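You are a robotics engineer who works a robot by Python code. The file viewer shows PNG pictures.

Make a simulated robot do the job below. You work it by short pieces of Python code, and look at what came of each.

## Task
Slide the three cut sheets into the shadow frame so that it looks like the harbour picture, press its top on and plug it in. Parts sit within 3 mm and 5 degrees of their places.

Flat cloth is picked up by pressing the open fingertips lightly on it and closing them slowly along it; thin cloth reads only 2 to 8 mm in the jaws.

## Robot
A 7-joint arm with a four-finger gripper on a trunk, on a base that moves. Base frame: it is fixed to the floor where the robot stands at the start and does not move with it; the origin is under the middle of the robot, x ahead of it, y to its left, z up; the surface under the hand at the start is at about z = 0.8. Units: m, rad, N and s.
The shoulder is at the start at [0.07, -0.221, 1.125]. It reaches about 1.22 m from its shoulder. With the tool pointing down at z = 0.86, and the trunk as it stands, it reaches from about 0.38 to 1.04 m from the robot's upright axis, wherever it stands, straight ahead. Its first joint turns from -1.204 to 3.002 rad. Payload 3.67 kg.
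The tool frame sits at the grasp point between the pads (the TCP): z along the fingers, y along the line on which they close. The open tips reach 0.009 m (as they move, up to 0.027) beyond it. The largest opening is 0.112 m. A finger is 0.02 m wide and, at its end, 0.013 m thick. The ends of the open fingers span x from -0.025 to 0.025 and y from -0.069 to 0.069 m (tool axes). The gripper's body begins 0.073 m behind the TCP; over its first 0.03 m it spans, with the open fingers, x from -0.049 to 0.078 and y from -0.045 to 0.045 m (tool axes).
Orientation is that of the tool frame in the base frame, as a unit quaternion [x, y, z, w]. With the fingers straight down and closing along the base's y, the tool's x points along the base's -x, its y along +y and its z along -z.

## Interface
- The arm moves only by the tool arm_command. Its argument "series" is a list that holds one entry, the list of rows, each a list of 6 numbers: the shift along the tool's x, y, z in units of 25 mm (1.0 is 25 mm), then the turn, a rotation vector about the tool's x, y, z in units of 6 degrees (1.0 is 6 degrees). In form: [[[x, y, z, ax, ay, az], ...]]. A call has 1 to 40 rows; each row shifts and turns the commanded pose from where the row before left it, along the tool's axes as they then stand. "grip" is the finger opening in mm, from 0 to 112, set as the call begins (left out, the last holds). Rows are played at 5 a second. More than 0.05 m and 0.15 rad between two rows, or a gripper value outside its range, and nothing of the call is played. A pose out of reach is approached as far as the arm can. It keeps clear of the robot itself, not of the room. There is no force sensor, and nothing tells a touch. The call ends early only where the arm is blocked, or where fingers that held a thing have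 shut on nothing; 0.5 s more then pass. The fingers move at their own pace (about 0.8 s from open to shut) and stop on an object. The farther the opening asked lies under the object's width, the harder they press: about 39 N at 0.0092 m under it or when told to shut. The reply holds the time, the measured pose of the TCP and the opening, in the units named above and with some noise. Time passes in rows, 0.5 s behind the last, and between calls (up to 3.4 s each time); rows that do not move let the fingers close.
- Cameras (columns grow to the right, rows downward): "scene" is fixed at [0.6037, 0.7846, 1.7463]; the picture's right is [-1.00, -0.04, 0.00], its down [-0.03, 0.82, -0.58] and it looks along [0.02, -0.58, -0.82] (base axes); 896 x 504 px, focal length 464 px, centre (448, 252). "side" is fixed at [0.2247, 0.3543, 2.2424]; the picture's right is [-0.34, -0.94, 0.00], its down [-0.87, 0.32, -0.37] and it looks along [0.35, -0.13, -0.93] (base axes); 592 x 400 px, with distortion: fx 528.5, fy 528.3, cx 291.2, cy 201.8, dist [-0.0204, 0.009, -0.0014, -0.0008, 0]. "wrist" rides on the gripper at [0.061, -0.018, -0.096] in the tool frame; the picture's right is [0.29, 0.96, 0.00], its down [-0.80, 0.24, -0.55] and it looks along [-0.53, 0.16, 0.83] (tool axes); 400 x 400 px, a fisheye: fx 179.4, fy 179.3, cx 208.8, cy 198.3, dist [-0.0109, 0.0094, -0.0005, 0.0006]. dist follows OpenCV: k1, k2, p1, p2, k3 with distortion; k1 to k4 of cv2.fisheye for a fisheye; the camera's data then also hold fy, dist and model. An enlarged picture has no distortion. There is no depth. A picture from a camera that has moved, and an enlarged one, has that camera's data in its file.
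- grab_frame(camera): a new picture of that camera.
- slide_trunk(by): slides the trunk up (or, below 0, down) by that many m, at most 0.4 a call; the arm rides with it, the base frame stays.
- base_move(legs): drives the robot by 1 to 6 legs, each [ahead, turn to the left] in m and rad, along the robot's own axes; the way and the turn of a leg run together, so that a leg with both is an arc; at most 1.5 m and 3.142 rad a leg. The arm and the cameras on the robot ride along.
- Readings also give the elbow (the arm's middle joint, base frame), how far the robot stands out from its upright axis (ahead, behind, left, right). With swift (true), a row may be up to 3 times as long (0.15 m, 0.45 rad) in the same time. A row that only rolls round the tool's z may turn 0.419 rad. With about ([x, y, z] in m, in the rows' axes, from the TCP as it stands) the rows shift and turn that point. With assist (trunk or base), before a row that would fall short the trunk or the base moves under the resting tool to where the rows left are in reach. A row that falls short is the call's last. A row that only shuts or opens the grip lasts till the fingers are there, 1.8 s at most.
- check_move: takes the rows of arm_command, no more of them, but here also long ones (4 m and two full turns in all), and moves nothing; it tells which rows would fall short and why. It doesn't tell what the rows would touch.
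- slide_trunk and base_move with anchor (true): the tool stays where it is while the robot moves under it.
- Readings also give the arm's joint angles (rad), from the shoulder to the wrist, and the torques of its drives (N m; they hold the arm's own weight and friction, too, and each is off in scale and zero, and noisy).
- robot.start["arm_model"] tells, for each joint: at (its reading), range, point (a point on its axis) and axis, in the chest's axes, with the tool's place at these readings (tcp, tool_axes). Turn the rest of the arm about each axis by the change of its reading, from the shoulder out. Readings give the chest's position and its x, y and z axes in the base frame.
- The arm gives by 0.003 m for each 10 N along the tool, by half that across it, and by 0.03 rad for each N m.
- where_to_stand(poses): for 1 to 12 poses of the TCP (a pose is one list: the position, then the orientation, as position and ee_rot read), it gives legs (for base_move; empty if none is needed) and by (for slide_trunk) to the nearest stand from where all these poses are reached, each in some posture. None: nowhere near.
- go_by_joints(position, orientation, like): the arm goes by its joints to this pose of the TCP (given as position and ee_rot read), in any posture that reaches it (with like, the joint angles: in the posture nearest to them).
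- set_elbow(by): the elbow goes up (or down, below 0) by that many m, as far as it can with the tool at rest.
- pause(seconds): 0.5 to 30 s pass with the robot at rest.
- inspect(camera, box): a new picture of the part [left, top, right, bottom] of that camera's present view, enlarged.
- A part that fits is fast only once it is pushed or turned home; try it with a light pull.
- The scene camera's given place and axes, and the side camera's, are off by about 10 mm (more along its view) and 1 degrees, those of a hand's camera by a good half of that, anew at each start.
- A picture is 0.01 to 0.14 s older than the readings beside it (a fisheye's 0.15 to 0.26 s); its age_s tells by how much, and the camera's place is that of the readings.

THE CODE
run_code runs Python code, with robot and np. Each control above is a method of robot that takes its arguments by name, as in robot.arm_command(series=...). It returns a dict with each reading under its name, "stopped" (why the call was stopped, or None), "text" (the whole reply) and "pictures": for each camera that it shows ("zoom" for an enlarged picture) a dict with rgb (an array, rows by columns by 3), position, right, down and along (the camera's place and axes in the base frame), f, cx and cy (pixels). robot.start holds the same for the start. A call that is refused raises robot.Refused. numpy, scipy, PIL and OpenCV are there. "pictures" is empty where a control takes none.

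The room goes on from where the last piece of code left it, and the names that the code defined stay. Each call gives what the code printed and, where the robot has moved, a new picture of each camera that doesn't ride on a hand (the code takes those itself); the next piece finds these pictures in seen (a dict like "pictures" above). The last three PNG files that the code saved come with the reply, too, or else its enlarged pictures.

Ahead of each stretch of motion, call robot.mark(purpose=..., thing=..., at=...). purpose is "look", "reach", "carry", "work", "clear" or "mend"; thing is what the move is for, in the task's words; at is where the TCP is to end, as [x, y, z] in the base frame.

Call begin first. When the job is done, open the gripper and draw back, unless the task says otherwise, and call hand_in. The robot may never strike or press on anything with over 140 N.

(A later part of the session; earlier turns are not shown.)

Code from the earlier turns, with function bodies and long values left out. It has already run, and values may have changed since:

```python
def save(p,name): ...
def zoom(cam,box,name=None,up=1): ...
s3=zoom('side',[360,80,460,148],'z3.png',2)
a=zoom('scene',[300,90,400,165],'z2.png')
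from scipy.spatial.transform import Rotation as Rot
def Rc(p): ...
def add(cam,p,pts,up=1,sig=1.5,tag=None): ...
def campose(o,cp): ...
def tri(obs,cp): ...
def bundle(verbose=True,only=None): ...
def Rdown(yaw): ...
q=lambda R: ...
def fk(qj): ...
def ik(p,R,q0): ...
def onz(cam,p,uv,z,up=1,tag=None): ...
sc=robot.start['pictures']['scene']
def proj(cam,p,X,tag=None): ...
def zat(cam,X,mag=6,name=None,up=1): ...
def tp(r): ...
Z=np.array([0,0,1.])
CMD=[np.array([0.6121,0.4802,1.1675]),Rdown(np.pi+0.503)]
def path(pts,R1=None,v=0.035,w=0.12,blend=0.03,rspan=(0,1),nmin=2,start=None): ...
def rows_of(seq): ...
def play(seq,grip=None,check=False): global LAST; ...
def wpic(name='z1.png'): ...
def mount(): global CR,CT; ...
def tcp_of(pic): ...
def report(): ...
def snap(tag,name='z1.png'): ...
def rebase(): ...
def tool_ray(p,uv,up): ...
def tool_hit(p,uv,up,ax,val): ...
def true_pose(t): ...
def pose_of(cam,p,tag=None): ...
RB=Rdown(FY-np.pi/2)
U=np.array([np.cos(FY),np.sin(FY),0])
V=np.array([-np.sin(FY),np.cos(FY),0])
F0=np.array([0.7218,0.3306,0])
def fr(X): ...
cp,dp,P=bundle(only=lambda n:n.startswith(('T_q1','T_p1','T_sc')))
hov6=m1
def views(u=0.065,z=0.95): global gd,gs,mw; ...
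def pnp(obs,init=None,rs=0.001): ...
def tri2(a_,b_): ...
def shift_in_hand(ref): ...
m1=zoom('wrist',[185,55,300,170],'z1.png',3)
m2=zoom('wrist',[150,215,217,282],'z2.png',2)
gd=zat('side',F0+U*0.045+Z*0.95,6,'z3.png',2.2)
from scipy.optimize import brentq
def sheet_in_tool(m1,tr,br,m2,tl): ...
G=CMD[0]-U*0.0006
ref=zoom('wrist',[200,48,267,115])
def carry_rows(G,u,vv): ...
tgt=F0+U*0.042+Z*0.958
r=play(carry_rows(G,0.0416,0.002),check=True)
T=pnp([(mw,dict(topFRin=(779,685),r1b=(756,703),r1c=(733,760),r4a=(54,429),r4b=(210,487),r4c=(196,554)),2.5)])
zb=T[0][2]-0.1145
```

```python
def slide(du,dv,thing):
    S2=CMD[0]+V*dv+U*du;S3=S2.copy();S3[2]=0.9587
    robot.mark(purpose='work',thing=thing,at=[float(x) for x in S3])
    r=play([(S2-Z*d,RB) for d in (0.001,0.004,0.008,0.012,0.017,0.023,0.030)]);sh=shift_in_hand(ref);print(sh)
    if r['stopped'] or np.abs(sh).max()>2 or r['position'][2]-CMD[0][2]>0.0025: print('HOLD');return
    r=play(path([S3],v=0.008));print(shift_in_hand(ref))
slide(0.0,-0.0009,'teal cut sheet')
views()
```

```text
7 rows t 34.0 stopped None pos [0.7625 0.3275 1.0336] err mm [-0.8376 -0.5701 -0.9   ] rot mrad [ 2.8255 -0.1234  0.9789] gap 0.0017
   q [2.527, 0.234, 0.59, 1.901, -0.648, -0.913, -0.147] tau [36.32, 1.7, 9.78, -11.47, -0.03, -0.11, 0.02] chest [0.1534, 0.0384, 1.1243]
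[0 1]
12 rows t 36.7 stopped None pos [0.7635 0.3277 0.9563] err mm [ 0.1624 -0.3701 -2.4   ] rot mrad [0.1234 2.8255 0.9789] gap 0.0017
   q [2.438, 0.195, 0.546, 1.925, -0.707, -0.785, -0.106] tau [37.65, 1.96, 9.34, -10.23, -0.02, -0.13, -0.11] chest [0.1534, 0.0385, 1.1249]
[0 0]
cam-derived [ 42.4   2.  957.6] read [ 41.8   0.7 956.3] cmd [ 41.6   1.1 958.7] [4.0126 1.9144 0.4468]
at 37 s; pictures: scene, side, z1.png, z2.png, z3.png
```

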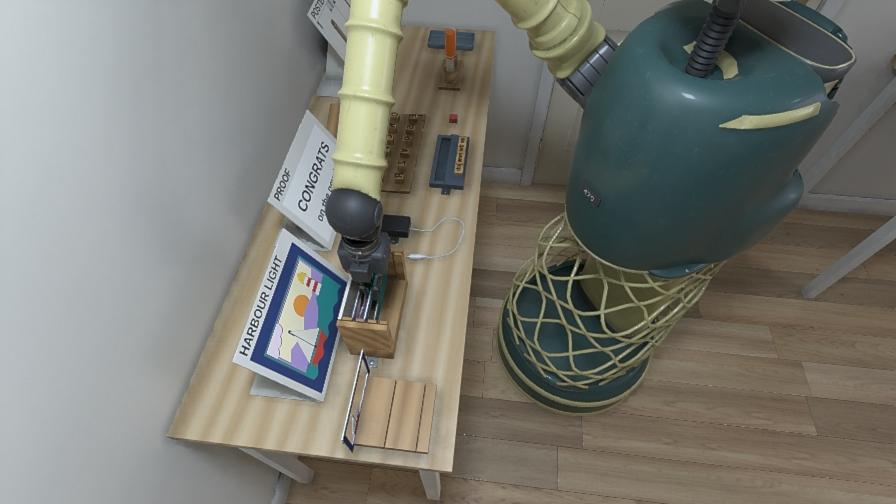

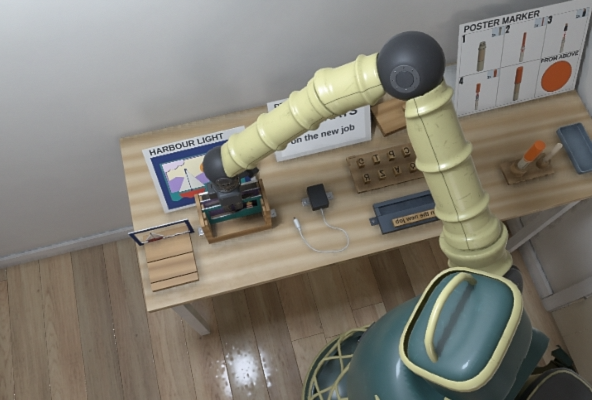

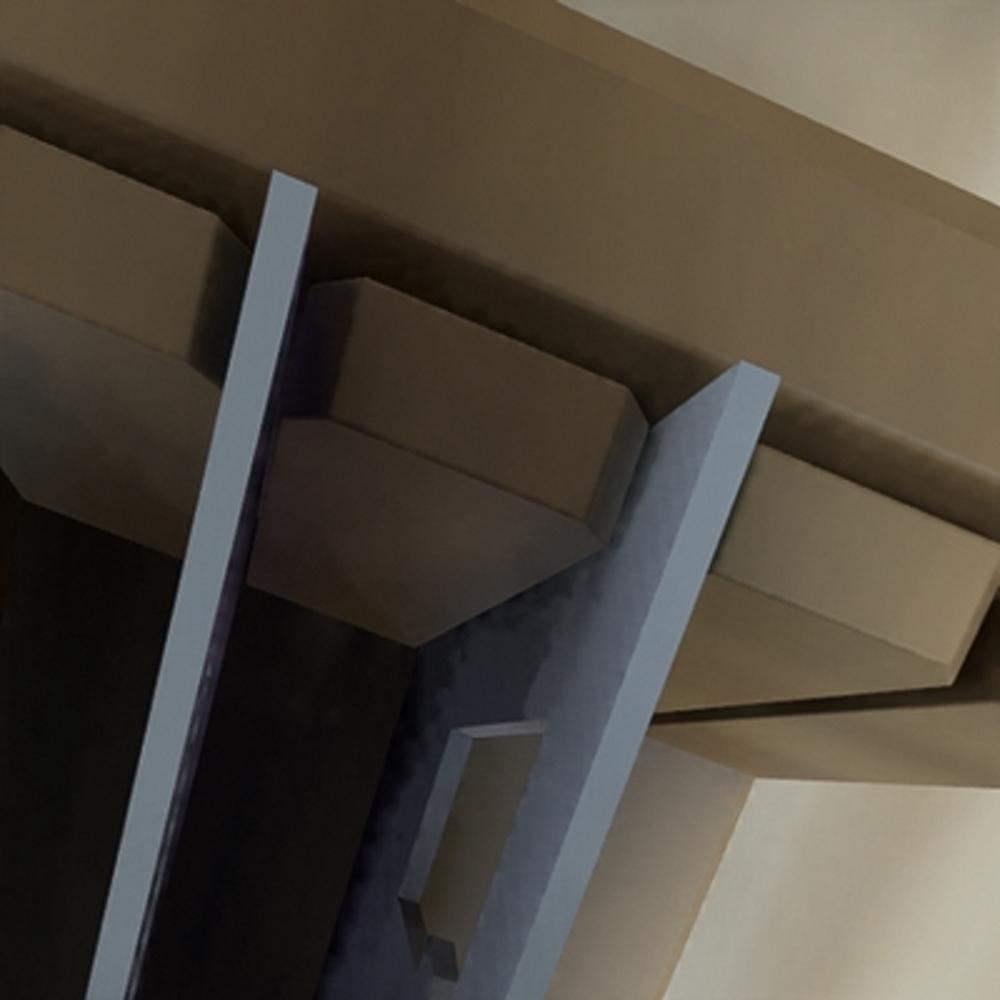

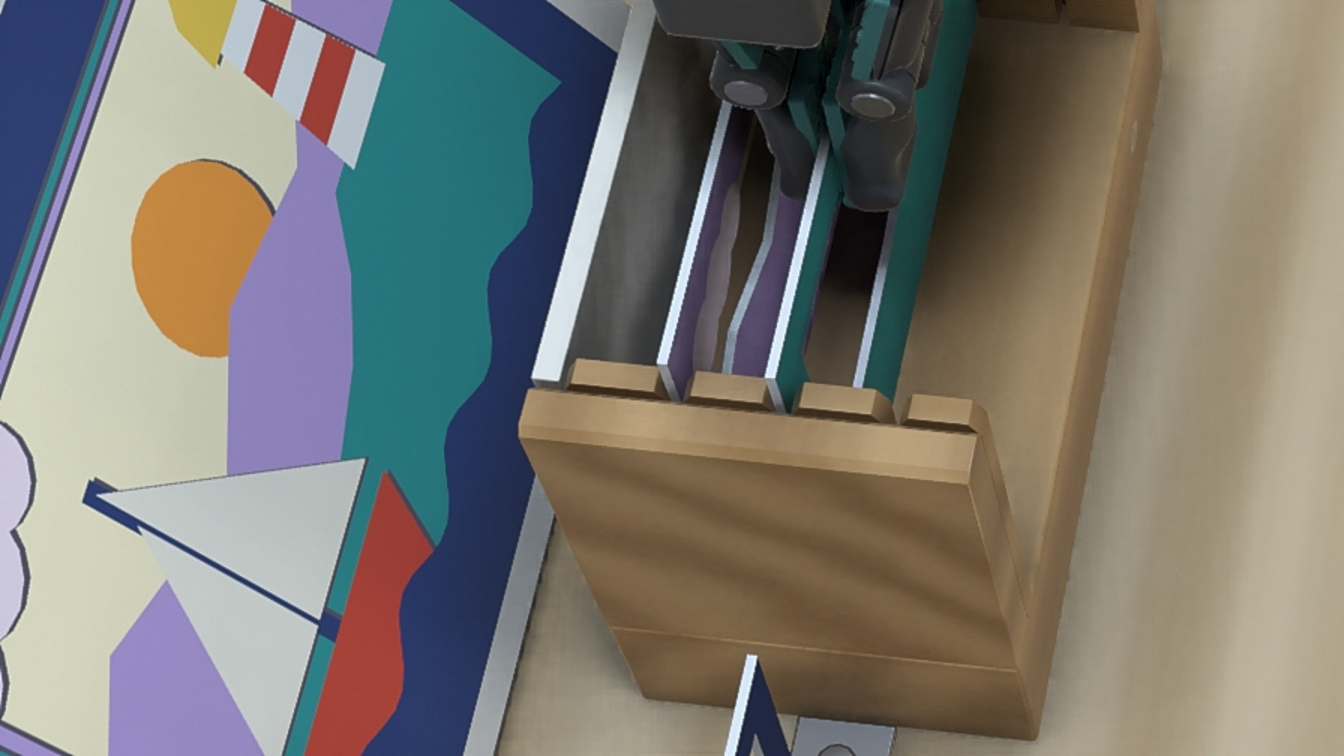

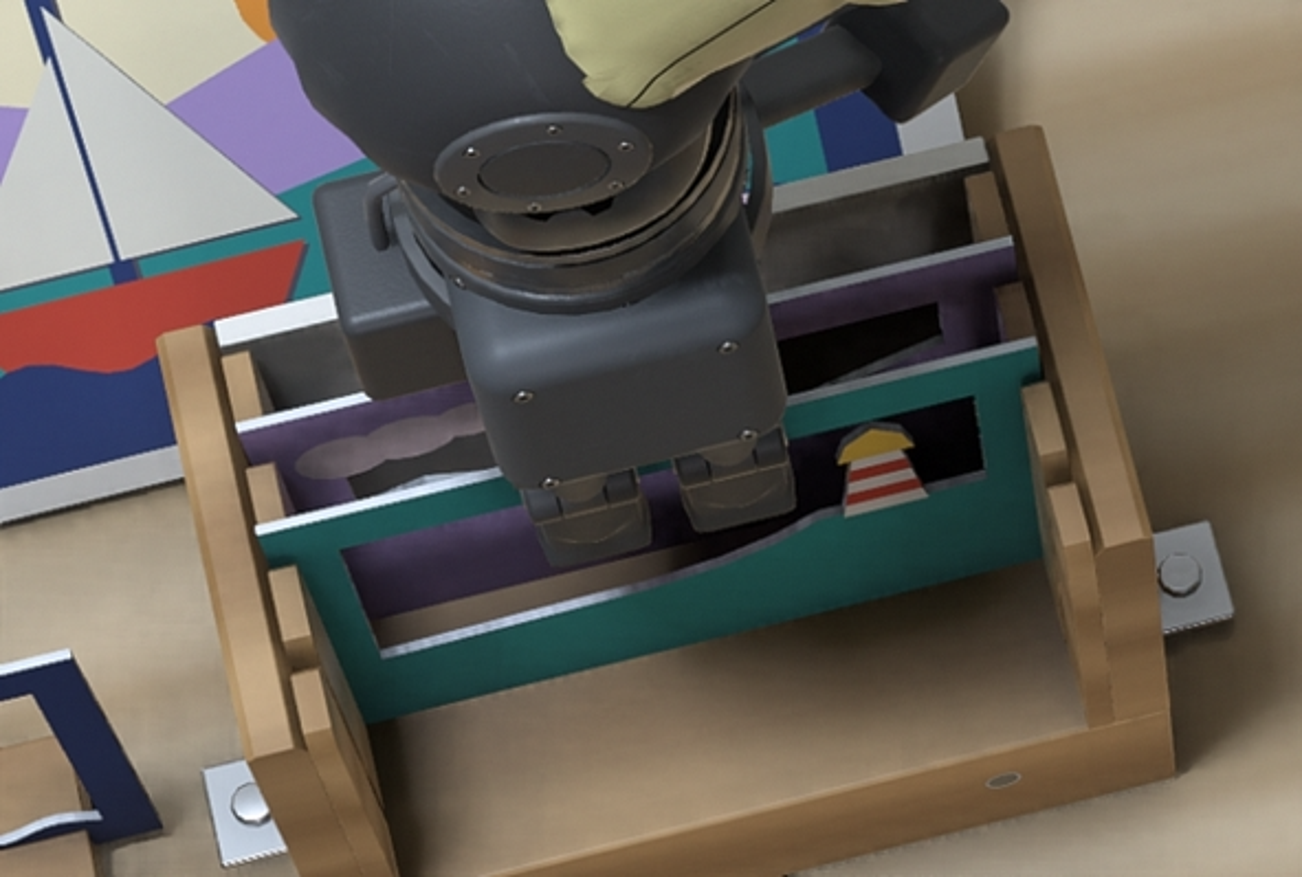

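```python
print('teal TL',fr(tri2(('scene',gs,(770,377),1.5),('side',gd,(256,531),2.2))),'purple TL',fr(tri2(('scene',gs,(662,365),1.5),('side',gd,(237,429),2.2))))
up=CMD[0]+Z*0.042
robot.mark(purpose='clear',thing='teal cut sheet',at=[float(x) for x in up])
r=play([(CMD[0],CMD[1])]*2+path([up],v=0.02),grip=12)
GN=np.array([0.7843,0.5312,0.9195])
robot.mark(purpose='reach',thing='navy cut sheet',at=[float(x) for x in GN])
seq=path([[GN[0],GN[1],1.005],GN+Z*0.03],v=0.035,blend=0.045)
seq=seq[:-1]+[(GN+Z*d,RB) for d in (0.022,0.011,0.003,0)]
r=play(seq,grip=22,check=True)
m1=zoom('wrist',[185,55,300,170],'z1.png',3)
m2=zoom('wrist',[150,215,217,282],'z2.png',2)
```

```text
teal TL [ 42.6812  80.6316 958.7102] purple TL [ 65.6366  80.069  957.881 ]
6 rows t 38.6 stopped None pos [0.7651 0.3277 0.9983] err mm [ 1.7624 -0.3701 -2.4   ] rot mrad [0.1234 2.8255 0.9789] gap 0.0119
   q [2.489, 0.216, 0.569, 1.915, -0.67, -0.853, -0.133] tau [36.45, 2.3, 9.26, -11.05, -0.05, -0.27, -0.08] chest [0.1535, 0.0386, 1.1249]
13 rows t 41.5 stopped None pos [0.7862 0.5313 0.9188] err mm [ 1.9  0.1 -0.7] rot mrad [2.9489 2.7022 0.9789] gap 0.0218
   q [2.185, -0.063, 0.654, 1.442, -0.616, -0.935, -0.126] tau [46.07, 7.85, 9.58, -11.54, -0.14, -0.04, -0.12] chest [0.1535, 0.0386, 1.1244]
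at 42 s; pictures: scene, side, z1.png, z2.png
```

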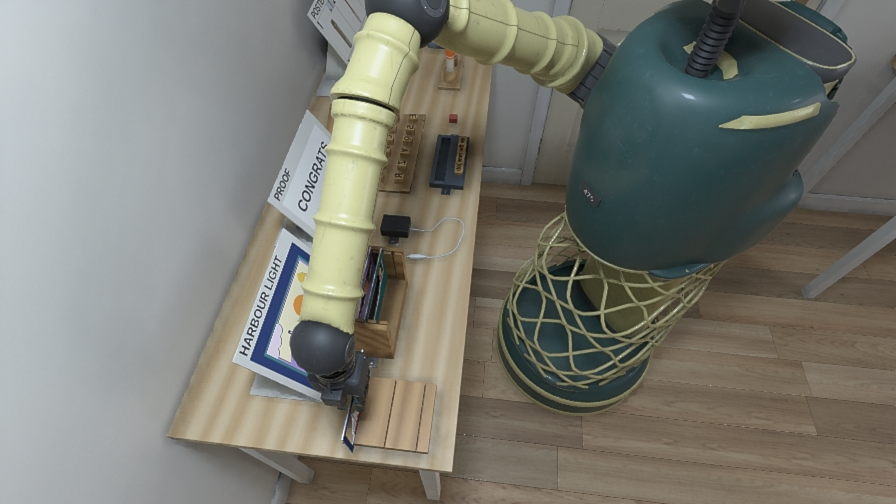

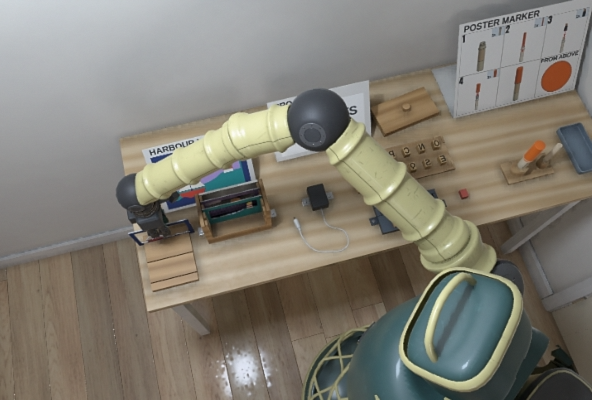

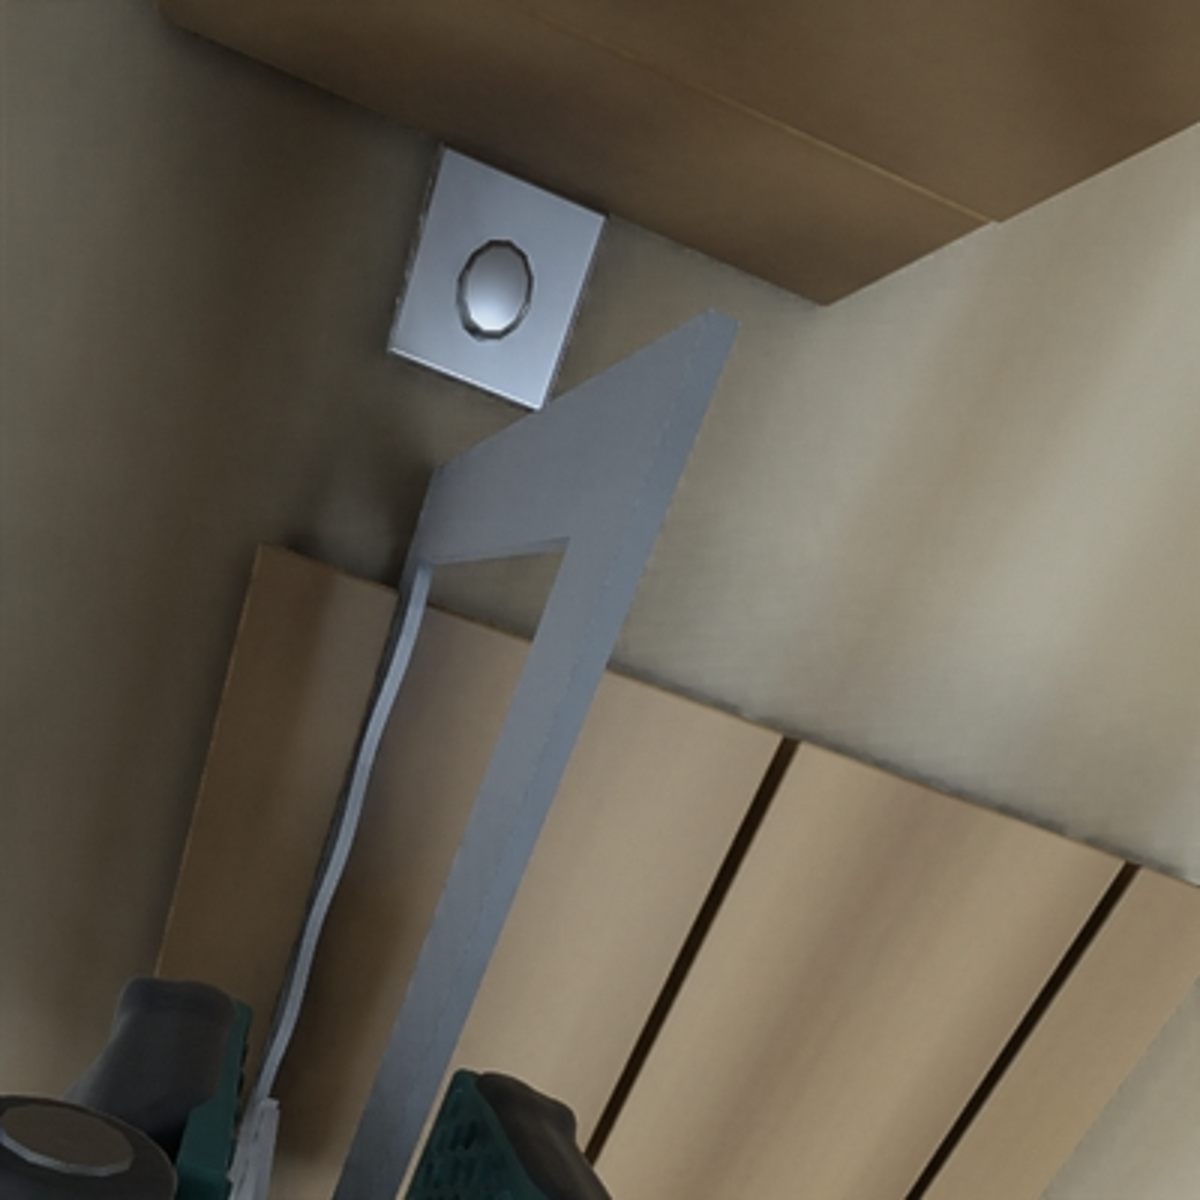

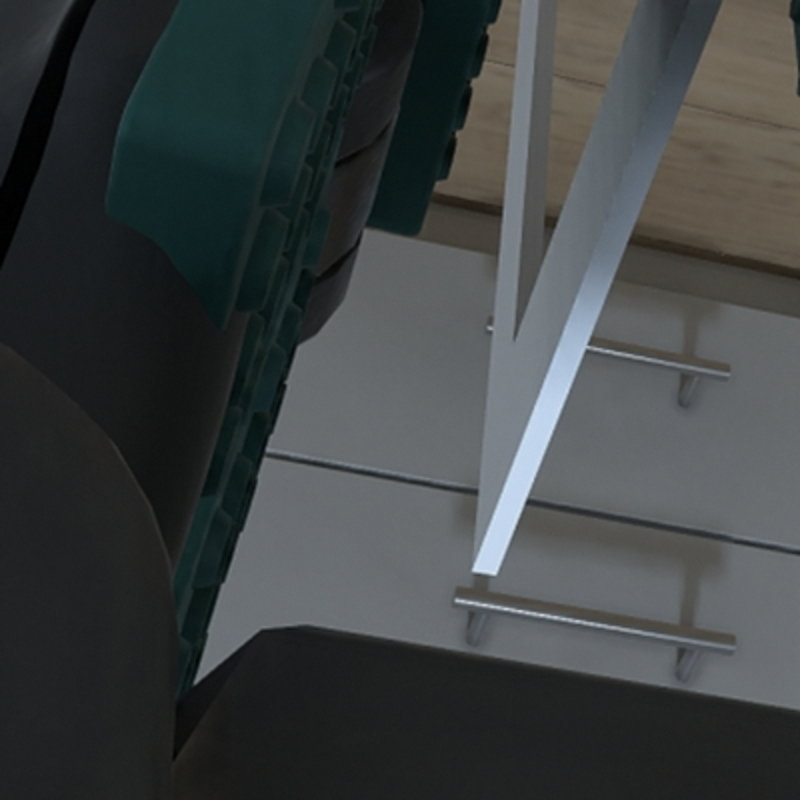

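```python
sheet_in_tool(m1,(726,316),(434,472),m2,(484,574))
G=CMD[0]+U*0.0001
r=play([(G,RB)]*3,grip=0)
ref=zoom('wrist',[200,48,267,115])
assert 0.001<r['finger_gap']<0.003
tgt=F0+U*0.0194+Z*0.958
robot.mark(purpose='carry',thing='navy cut sheet',at=[float(x) for x in tgt])
r=play(carry_rows(G,0.0190,0.0012),check=True)
if r['stopped']: CMD[0],CMD[1]=tp(r)
print(shift_in_hand(ref))
views()
```

```text
TR [79.6596  2.5019 -0.7097] TL [-80.3403   2.3125  -0.7097] BR centre [ 79.782   -0.2581 115.2903]
3 rows t 42.9 stopped None pos [0.7848 0.5318 0.9185] err mm [ 0.4004  0.6087 -1.    ] rot mrad [ 2.8255 -0.1234  0.9789] gap 0.0015
   q [2.185, -0.065, 0.654, 1.443, -0.616, -0.934, -0.124] tau [46.07, 7.29, 9.61, -11.51, 0.05, -0.15, -0.1] chest [0.1535, 0.0387, 1.1244]
22 rows t 47.5 stopped None pos [0.7415 0.3284 1.0624] err mm [ 0.6677 -1.7395 -2.1   ] rot mrad [2.9489 2.7022 0.9789] gap 0.0015
   q [2.566, 0.246, 0.632, 1.916, -0.634, -0.955, -0.12] tau [34.39, 1.31, 10.43, -12.27, 0.04, -0.21, -0.12] chest [0.1537, 0.0387, 1.1244]
[-1  0]
cam-derived [  20.7    0.5 1061.9] read [  19.8   -0.5 1062.4] cmd [  19.     1.2 1064.5] [1.2371 2.5233 1.999 ]
at 48 s; pictures: scene, side, z1.png, z2.png, z3.png
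```

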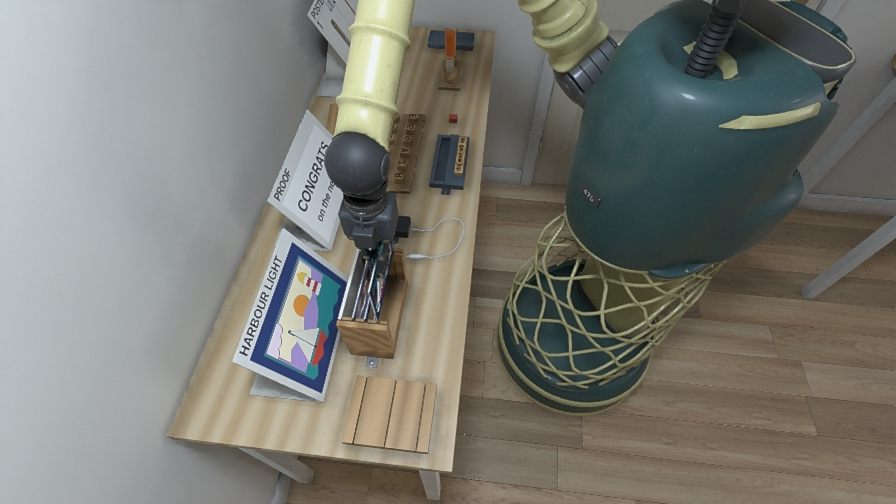

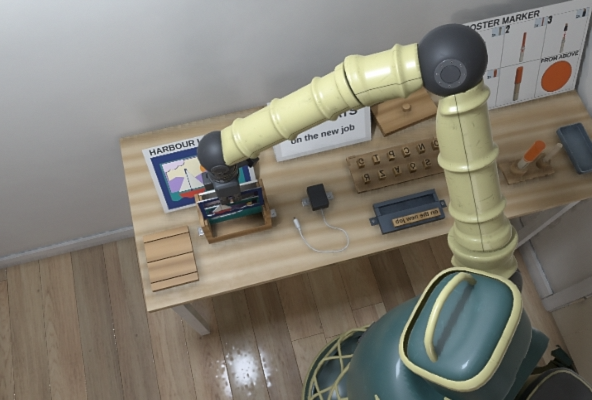

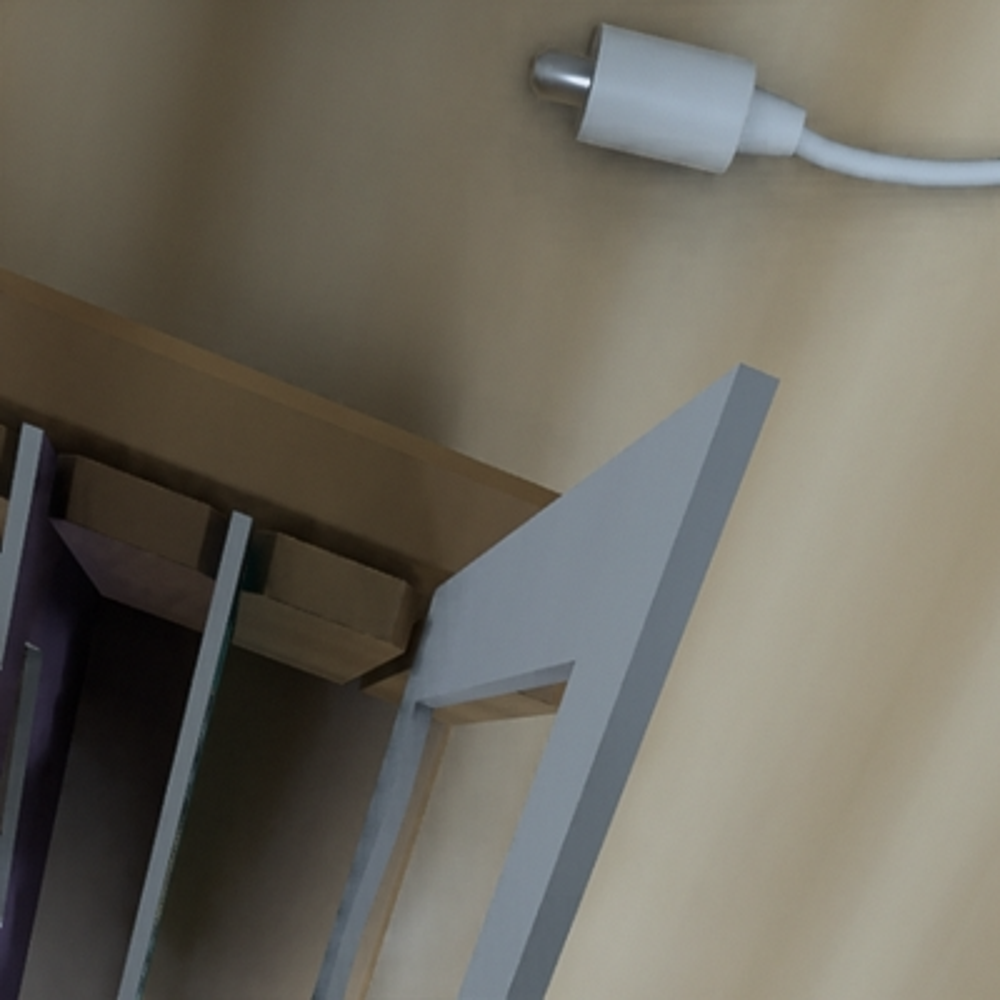

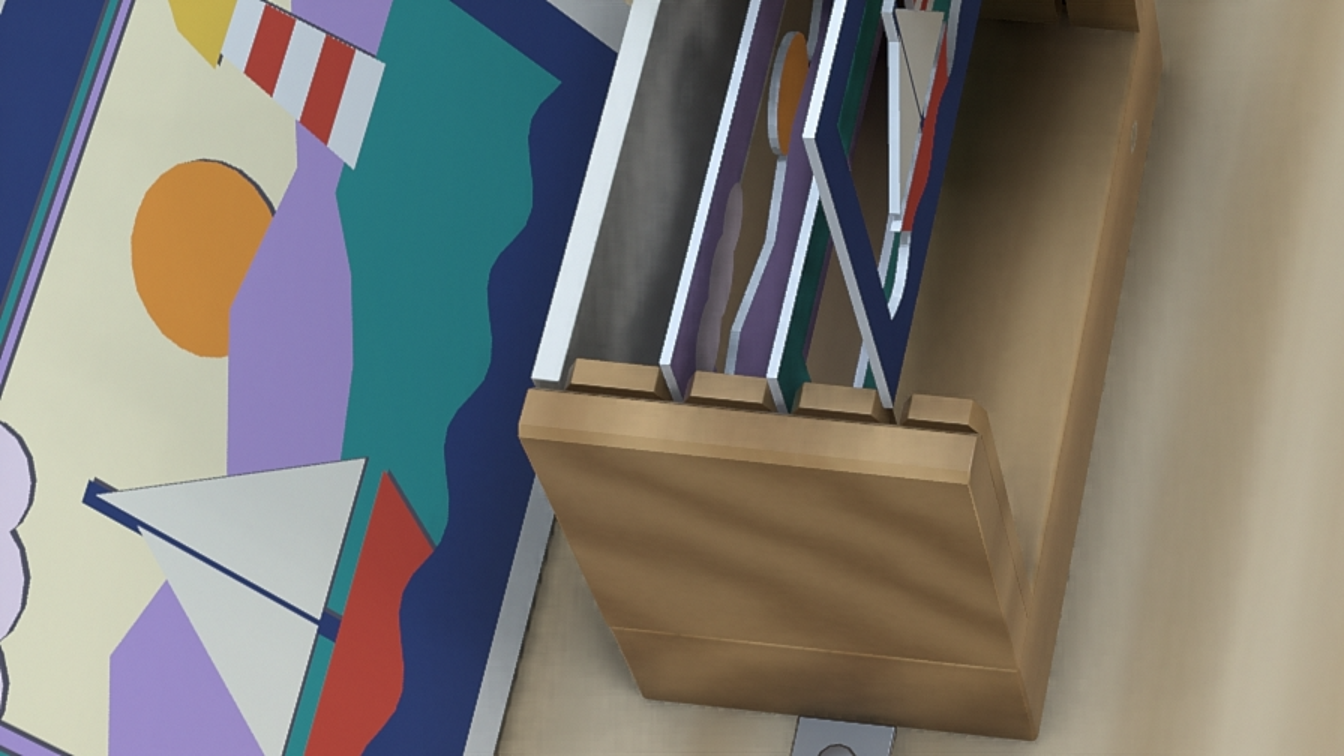

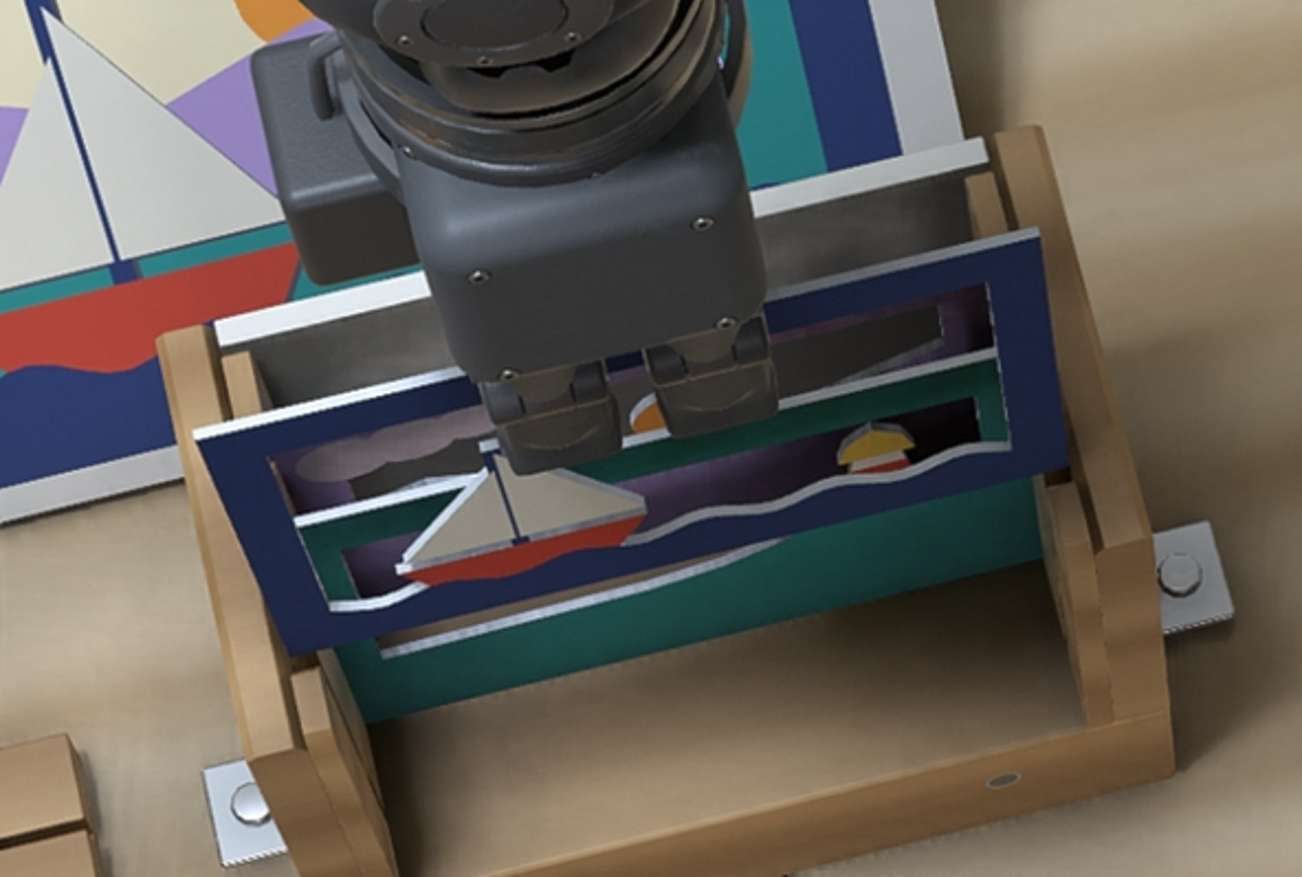

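```python
T=pnp([(mw,dict(r2b=(404,582),r2c=(388,643)),2.5)],init=(CMD[0]-Z*0.0015,Rot.from_rotvec([0.0022,0.0018,0.001]).as_matrix()@RB))
plugpic2=(mw,T)
zb=T[0][2]-0.1145
print(fr(T[0]),'wrist BR back',fr(onz('wrist',mw,(435,589),zb,2.5,T)))
print('TL',fr(tri2(('scene',gs,(809,137),1.5),('side',gd,(194,435),2.2))))
bl,bl2,br2=fr(onz('scene',gs,(888,407),zb,1.5)),fr(onz('side',gd,(289,658),zb,2.2)),fr(onz('side',gd,(1070,466),zb,2.2));print(bl,bl2,br2)
dv=-(bl2[1]+br2[1])/2000;du=(19.3-bl[0])/1000;print(du,dv)
assert abs(dv)<0.0012 and abs(du)<0.0012
slide(du,dv,'navy cut sheet')
views()
```

```text
pnp rms 0.41548951796883304
[  19.405    -0.8814 1063.1685] wrist BR back [ 20.1795 -80.8128 948.6685]
TL [  19.4487   80.1091 1064.1517]
[ 19.4221  80.0205 948.6685] [ 18.4664  80.3568 948.6685] [ 18.3804 -80.2736 948.6685]
-0.00012208983708152132 -4.161971426288602e-05
7 rows t 49.3 stopped None pos [0.7415 0.3298 1.0333] err mm [ 0.793  -0.3087 -1.2   ] rot mrad [2.9489 2.7022 0.9789] gap 0.0015
   q [2.538, 0.229, 0.611, 1.934, -0.651, -0.901, -0.108] tau [34.97, 1.03, 9.68, -11.03, -0.13, -0.05, -0.05] chest [0.1536, 0.0385, 1.1244]
[-1  0]
12 rows t 52.0 stopped None pos [0.7421 0.3295 0.9579] err mm [ 1.393  -0.6087 -0.8   ] rot mrad [2.9489 2.7022 0.9789] gap 0.0015
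   q [2.456, 0.183, 0.564, 1.962, -0.71, -0.771, -0.068] tau [37.58, 2.71, 8.95, -11.25, -0.35, -0.14, -0.09] chest [0.155, 0.0392, 1.1244]
[ 0 -1]
cam-derived [ 19.6   1.1 957.7] read [ 20.3   0.7 957.9] cmd [ 18.9   1.2 958.7] [3.0963 4.344  1.3553]
at 52 s; pictures: scene, side, z1.png, z2.png, z3.png
```

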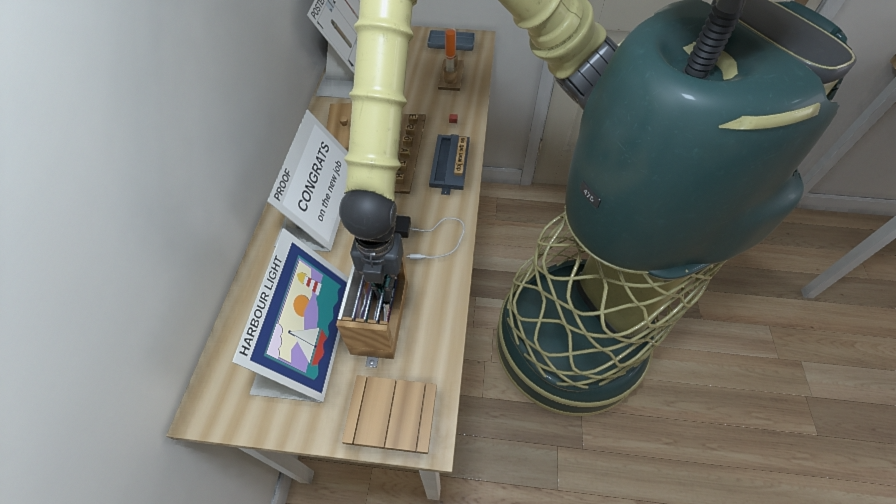

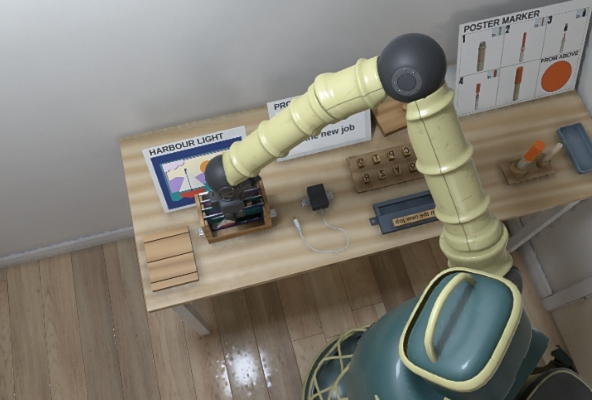

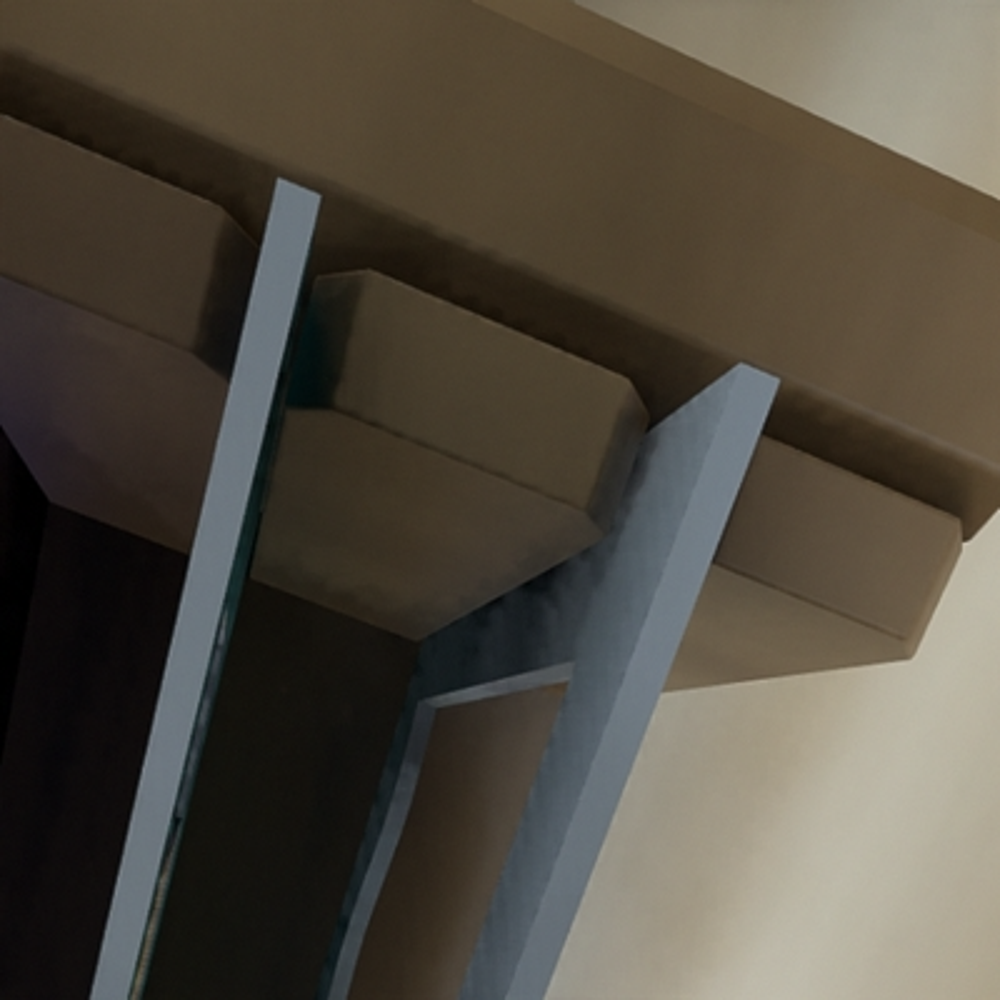

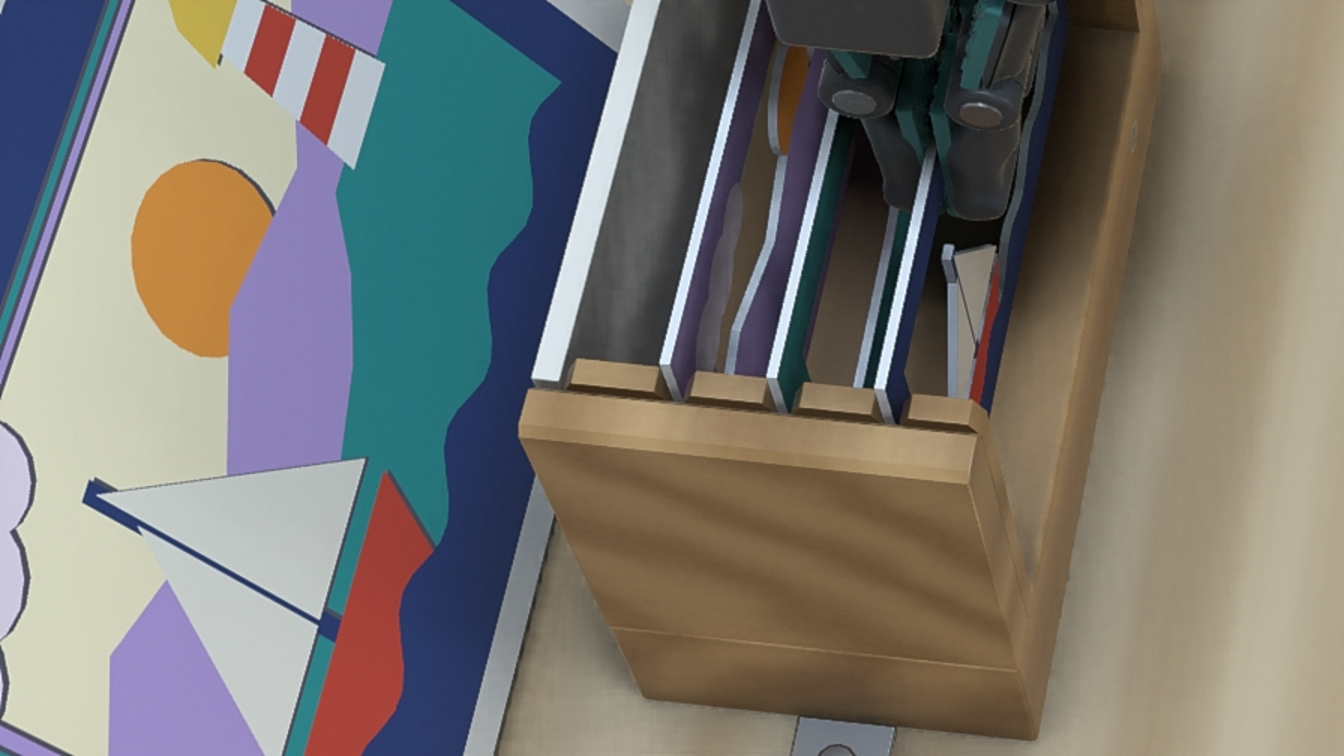

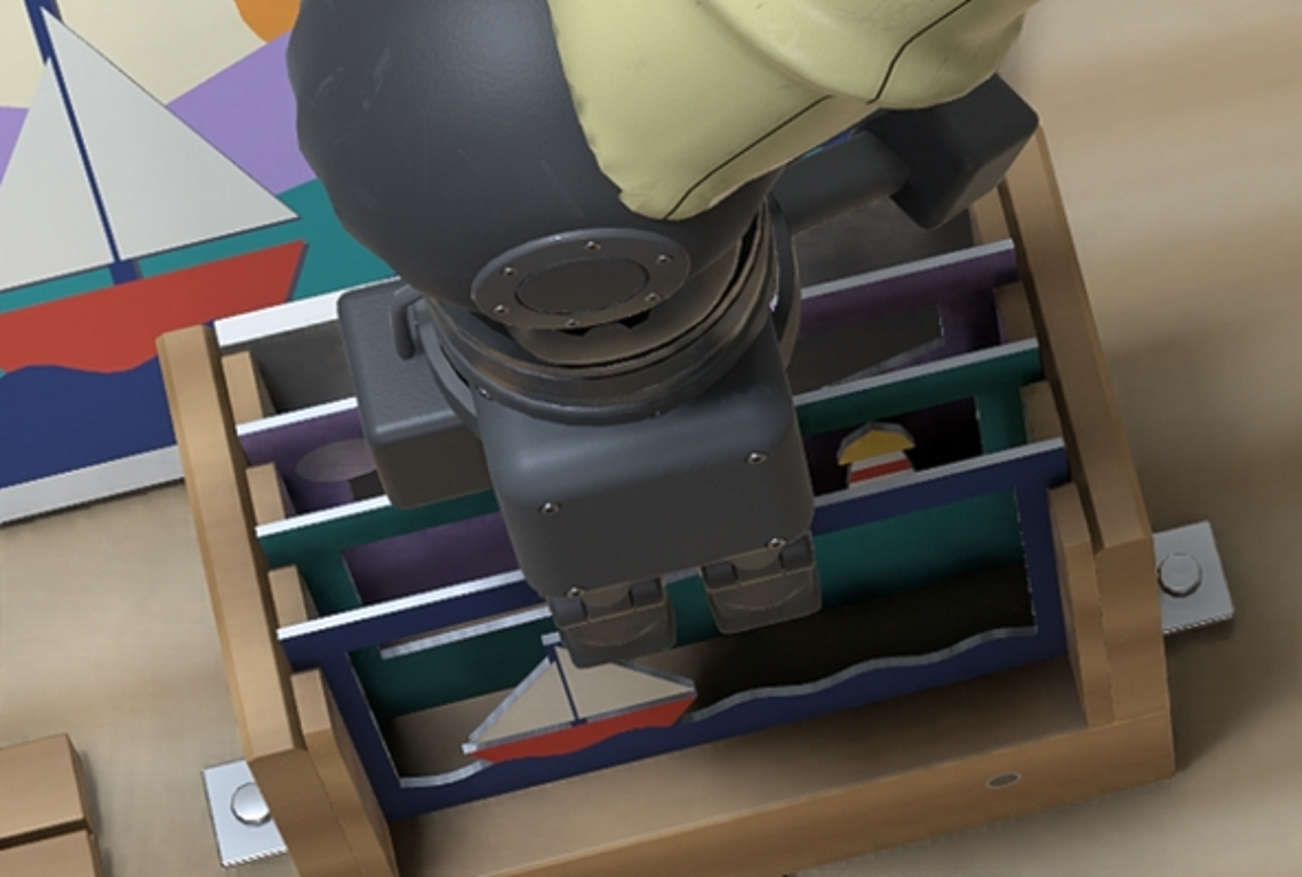

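```python
print('navy TL',fr(tri2(('scene',gs,(880,389),1.5),('side',gd,(279,634),2.2))))
sd=robot.start['pictures']['side']
print('poster',tri2(('scene',a,(617,66),1),('side',s3,(1097,450),2)),tri2(('scene',sc,(307,13),1),('side',sd,(460,9),1)))
for n in ['knob','lidFL','lidFR','lidBR']: print(n,P[n])
d=P['lidFL']-P['lidFR'];LY=np.arctan2(-d[0],d[1]);print(np.degrees(LY),np.linalg.norm(d),np.linalg.norm(P['lidBR']-P['lidFR']),(P['lidFL']+P['lidBR'])/2)
TILT=Rot.from_rotvec([-0.002,-0.0018,-0.001]).as_matrix()   # steady offset between my tracked command and the readings
RL=TILT@Rdown(LY-np.pi/2)
up=CMD[0]+Z*0.042
robot.mark(purpose='clear',thing='navy cut sheet',at=[float(x) for x in up])
r=play([(CMD[0],CMD[1])]*2+path([up],v=0.02),grip=12)
K=P['knob'].copy();K[2]=0.849
robot.mark(purpose='reach',thing='top of the shadow frame',at=[float(x) for x in K])
seq=path([[K[0]-0.005,K[1],1.03],K+Z*0.042],RL,v=0.045,blend=0.07);seq+=[(K+Z*0.040,RL)]
r=play(seq,grip=45,check=True)
w=snap('w7')
g2=zat('scene',K+Z*0.03,6,'z2.png',1.5)
g3=zat('side',K+Z*0.02,5,'z3.png',2)
```

```text
navy TL [ 19.8505  80.589  958.4976]
poster [ 0.8655 -0.4202  0.8016] [ 1.0306 -0.4377  1.0783]
knob [ 0.9365 -0.2803  0.8437]
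lidFL [ 0.8786 -0.1888  0.8202]
lidFR [ 0.8933 -0.3808  0.8203]
lidBR [ 0.9951 -0.3741  0.8203]
4.352489988324512 0.1925974644861349 0.10209698270680076 [ 0.9369 -0.2814  0.8202]
6 rows t 53.8 stopped None pos [0.742  0.3305 0.9994] err mm [ 1.293   0.3913 -1.3   ] rot mrad [5.7744 2.5788 0.9789] gap 0.012
   q [2.505, 0.208, 0.588, 1.948, -0.672, -0.84, -0.096] tau [35.4, 1.8, 9.79, -11.5, 0.08, -0.16, -0.09] chest [0.1551, 0.0393, 1.1246]
21 rows t 59.2 stopped None pos [ 0.9395 -0.2809  0.8864] err mm [ 3.0267 -0.6356 -2.6   ] rot mrad [-3.4358 -4.0642 -1.4472] gap 0.0444
   q [2.705, 0.588, -0.55, 1.918, -0.408, -0.565, -1.552] tau [25.89, -25.86, 4.15, -10.02, -0.19, -0.14, -0.16] chest [0.1539, 0.0389, 1.1248]
w7 cam-derived minus cmd [ 2.8401  0.9394 -1.9053] [-4.0808 -2.7176 -2.9207]
at 59 s; pictures: scene, side, z1.png, z2.png, z3.png
```

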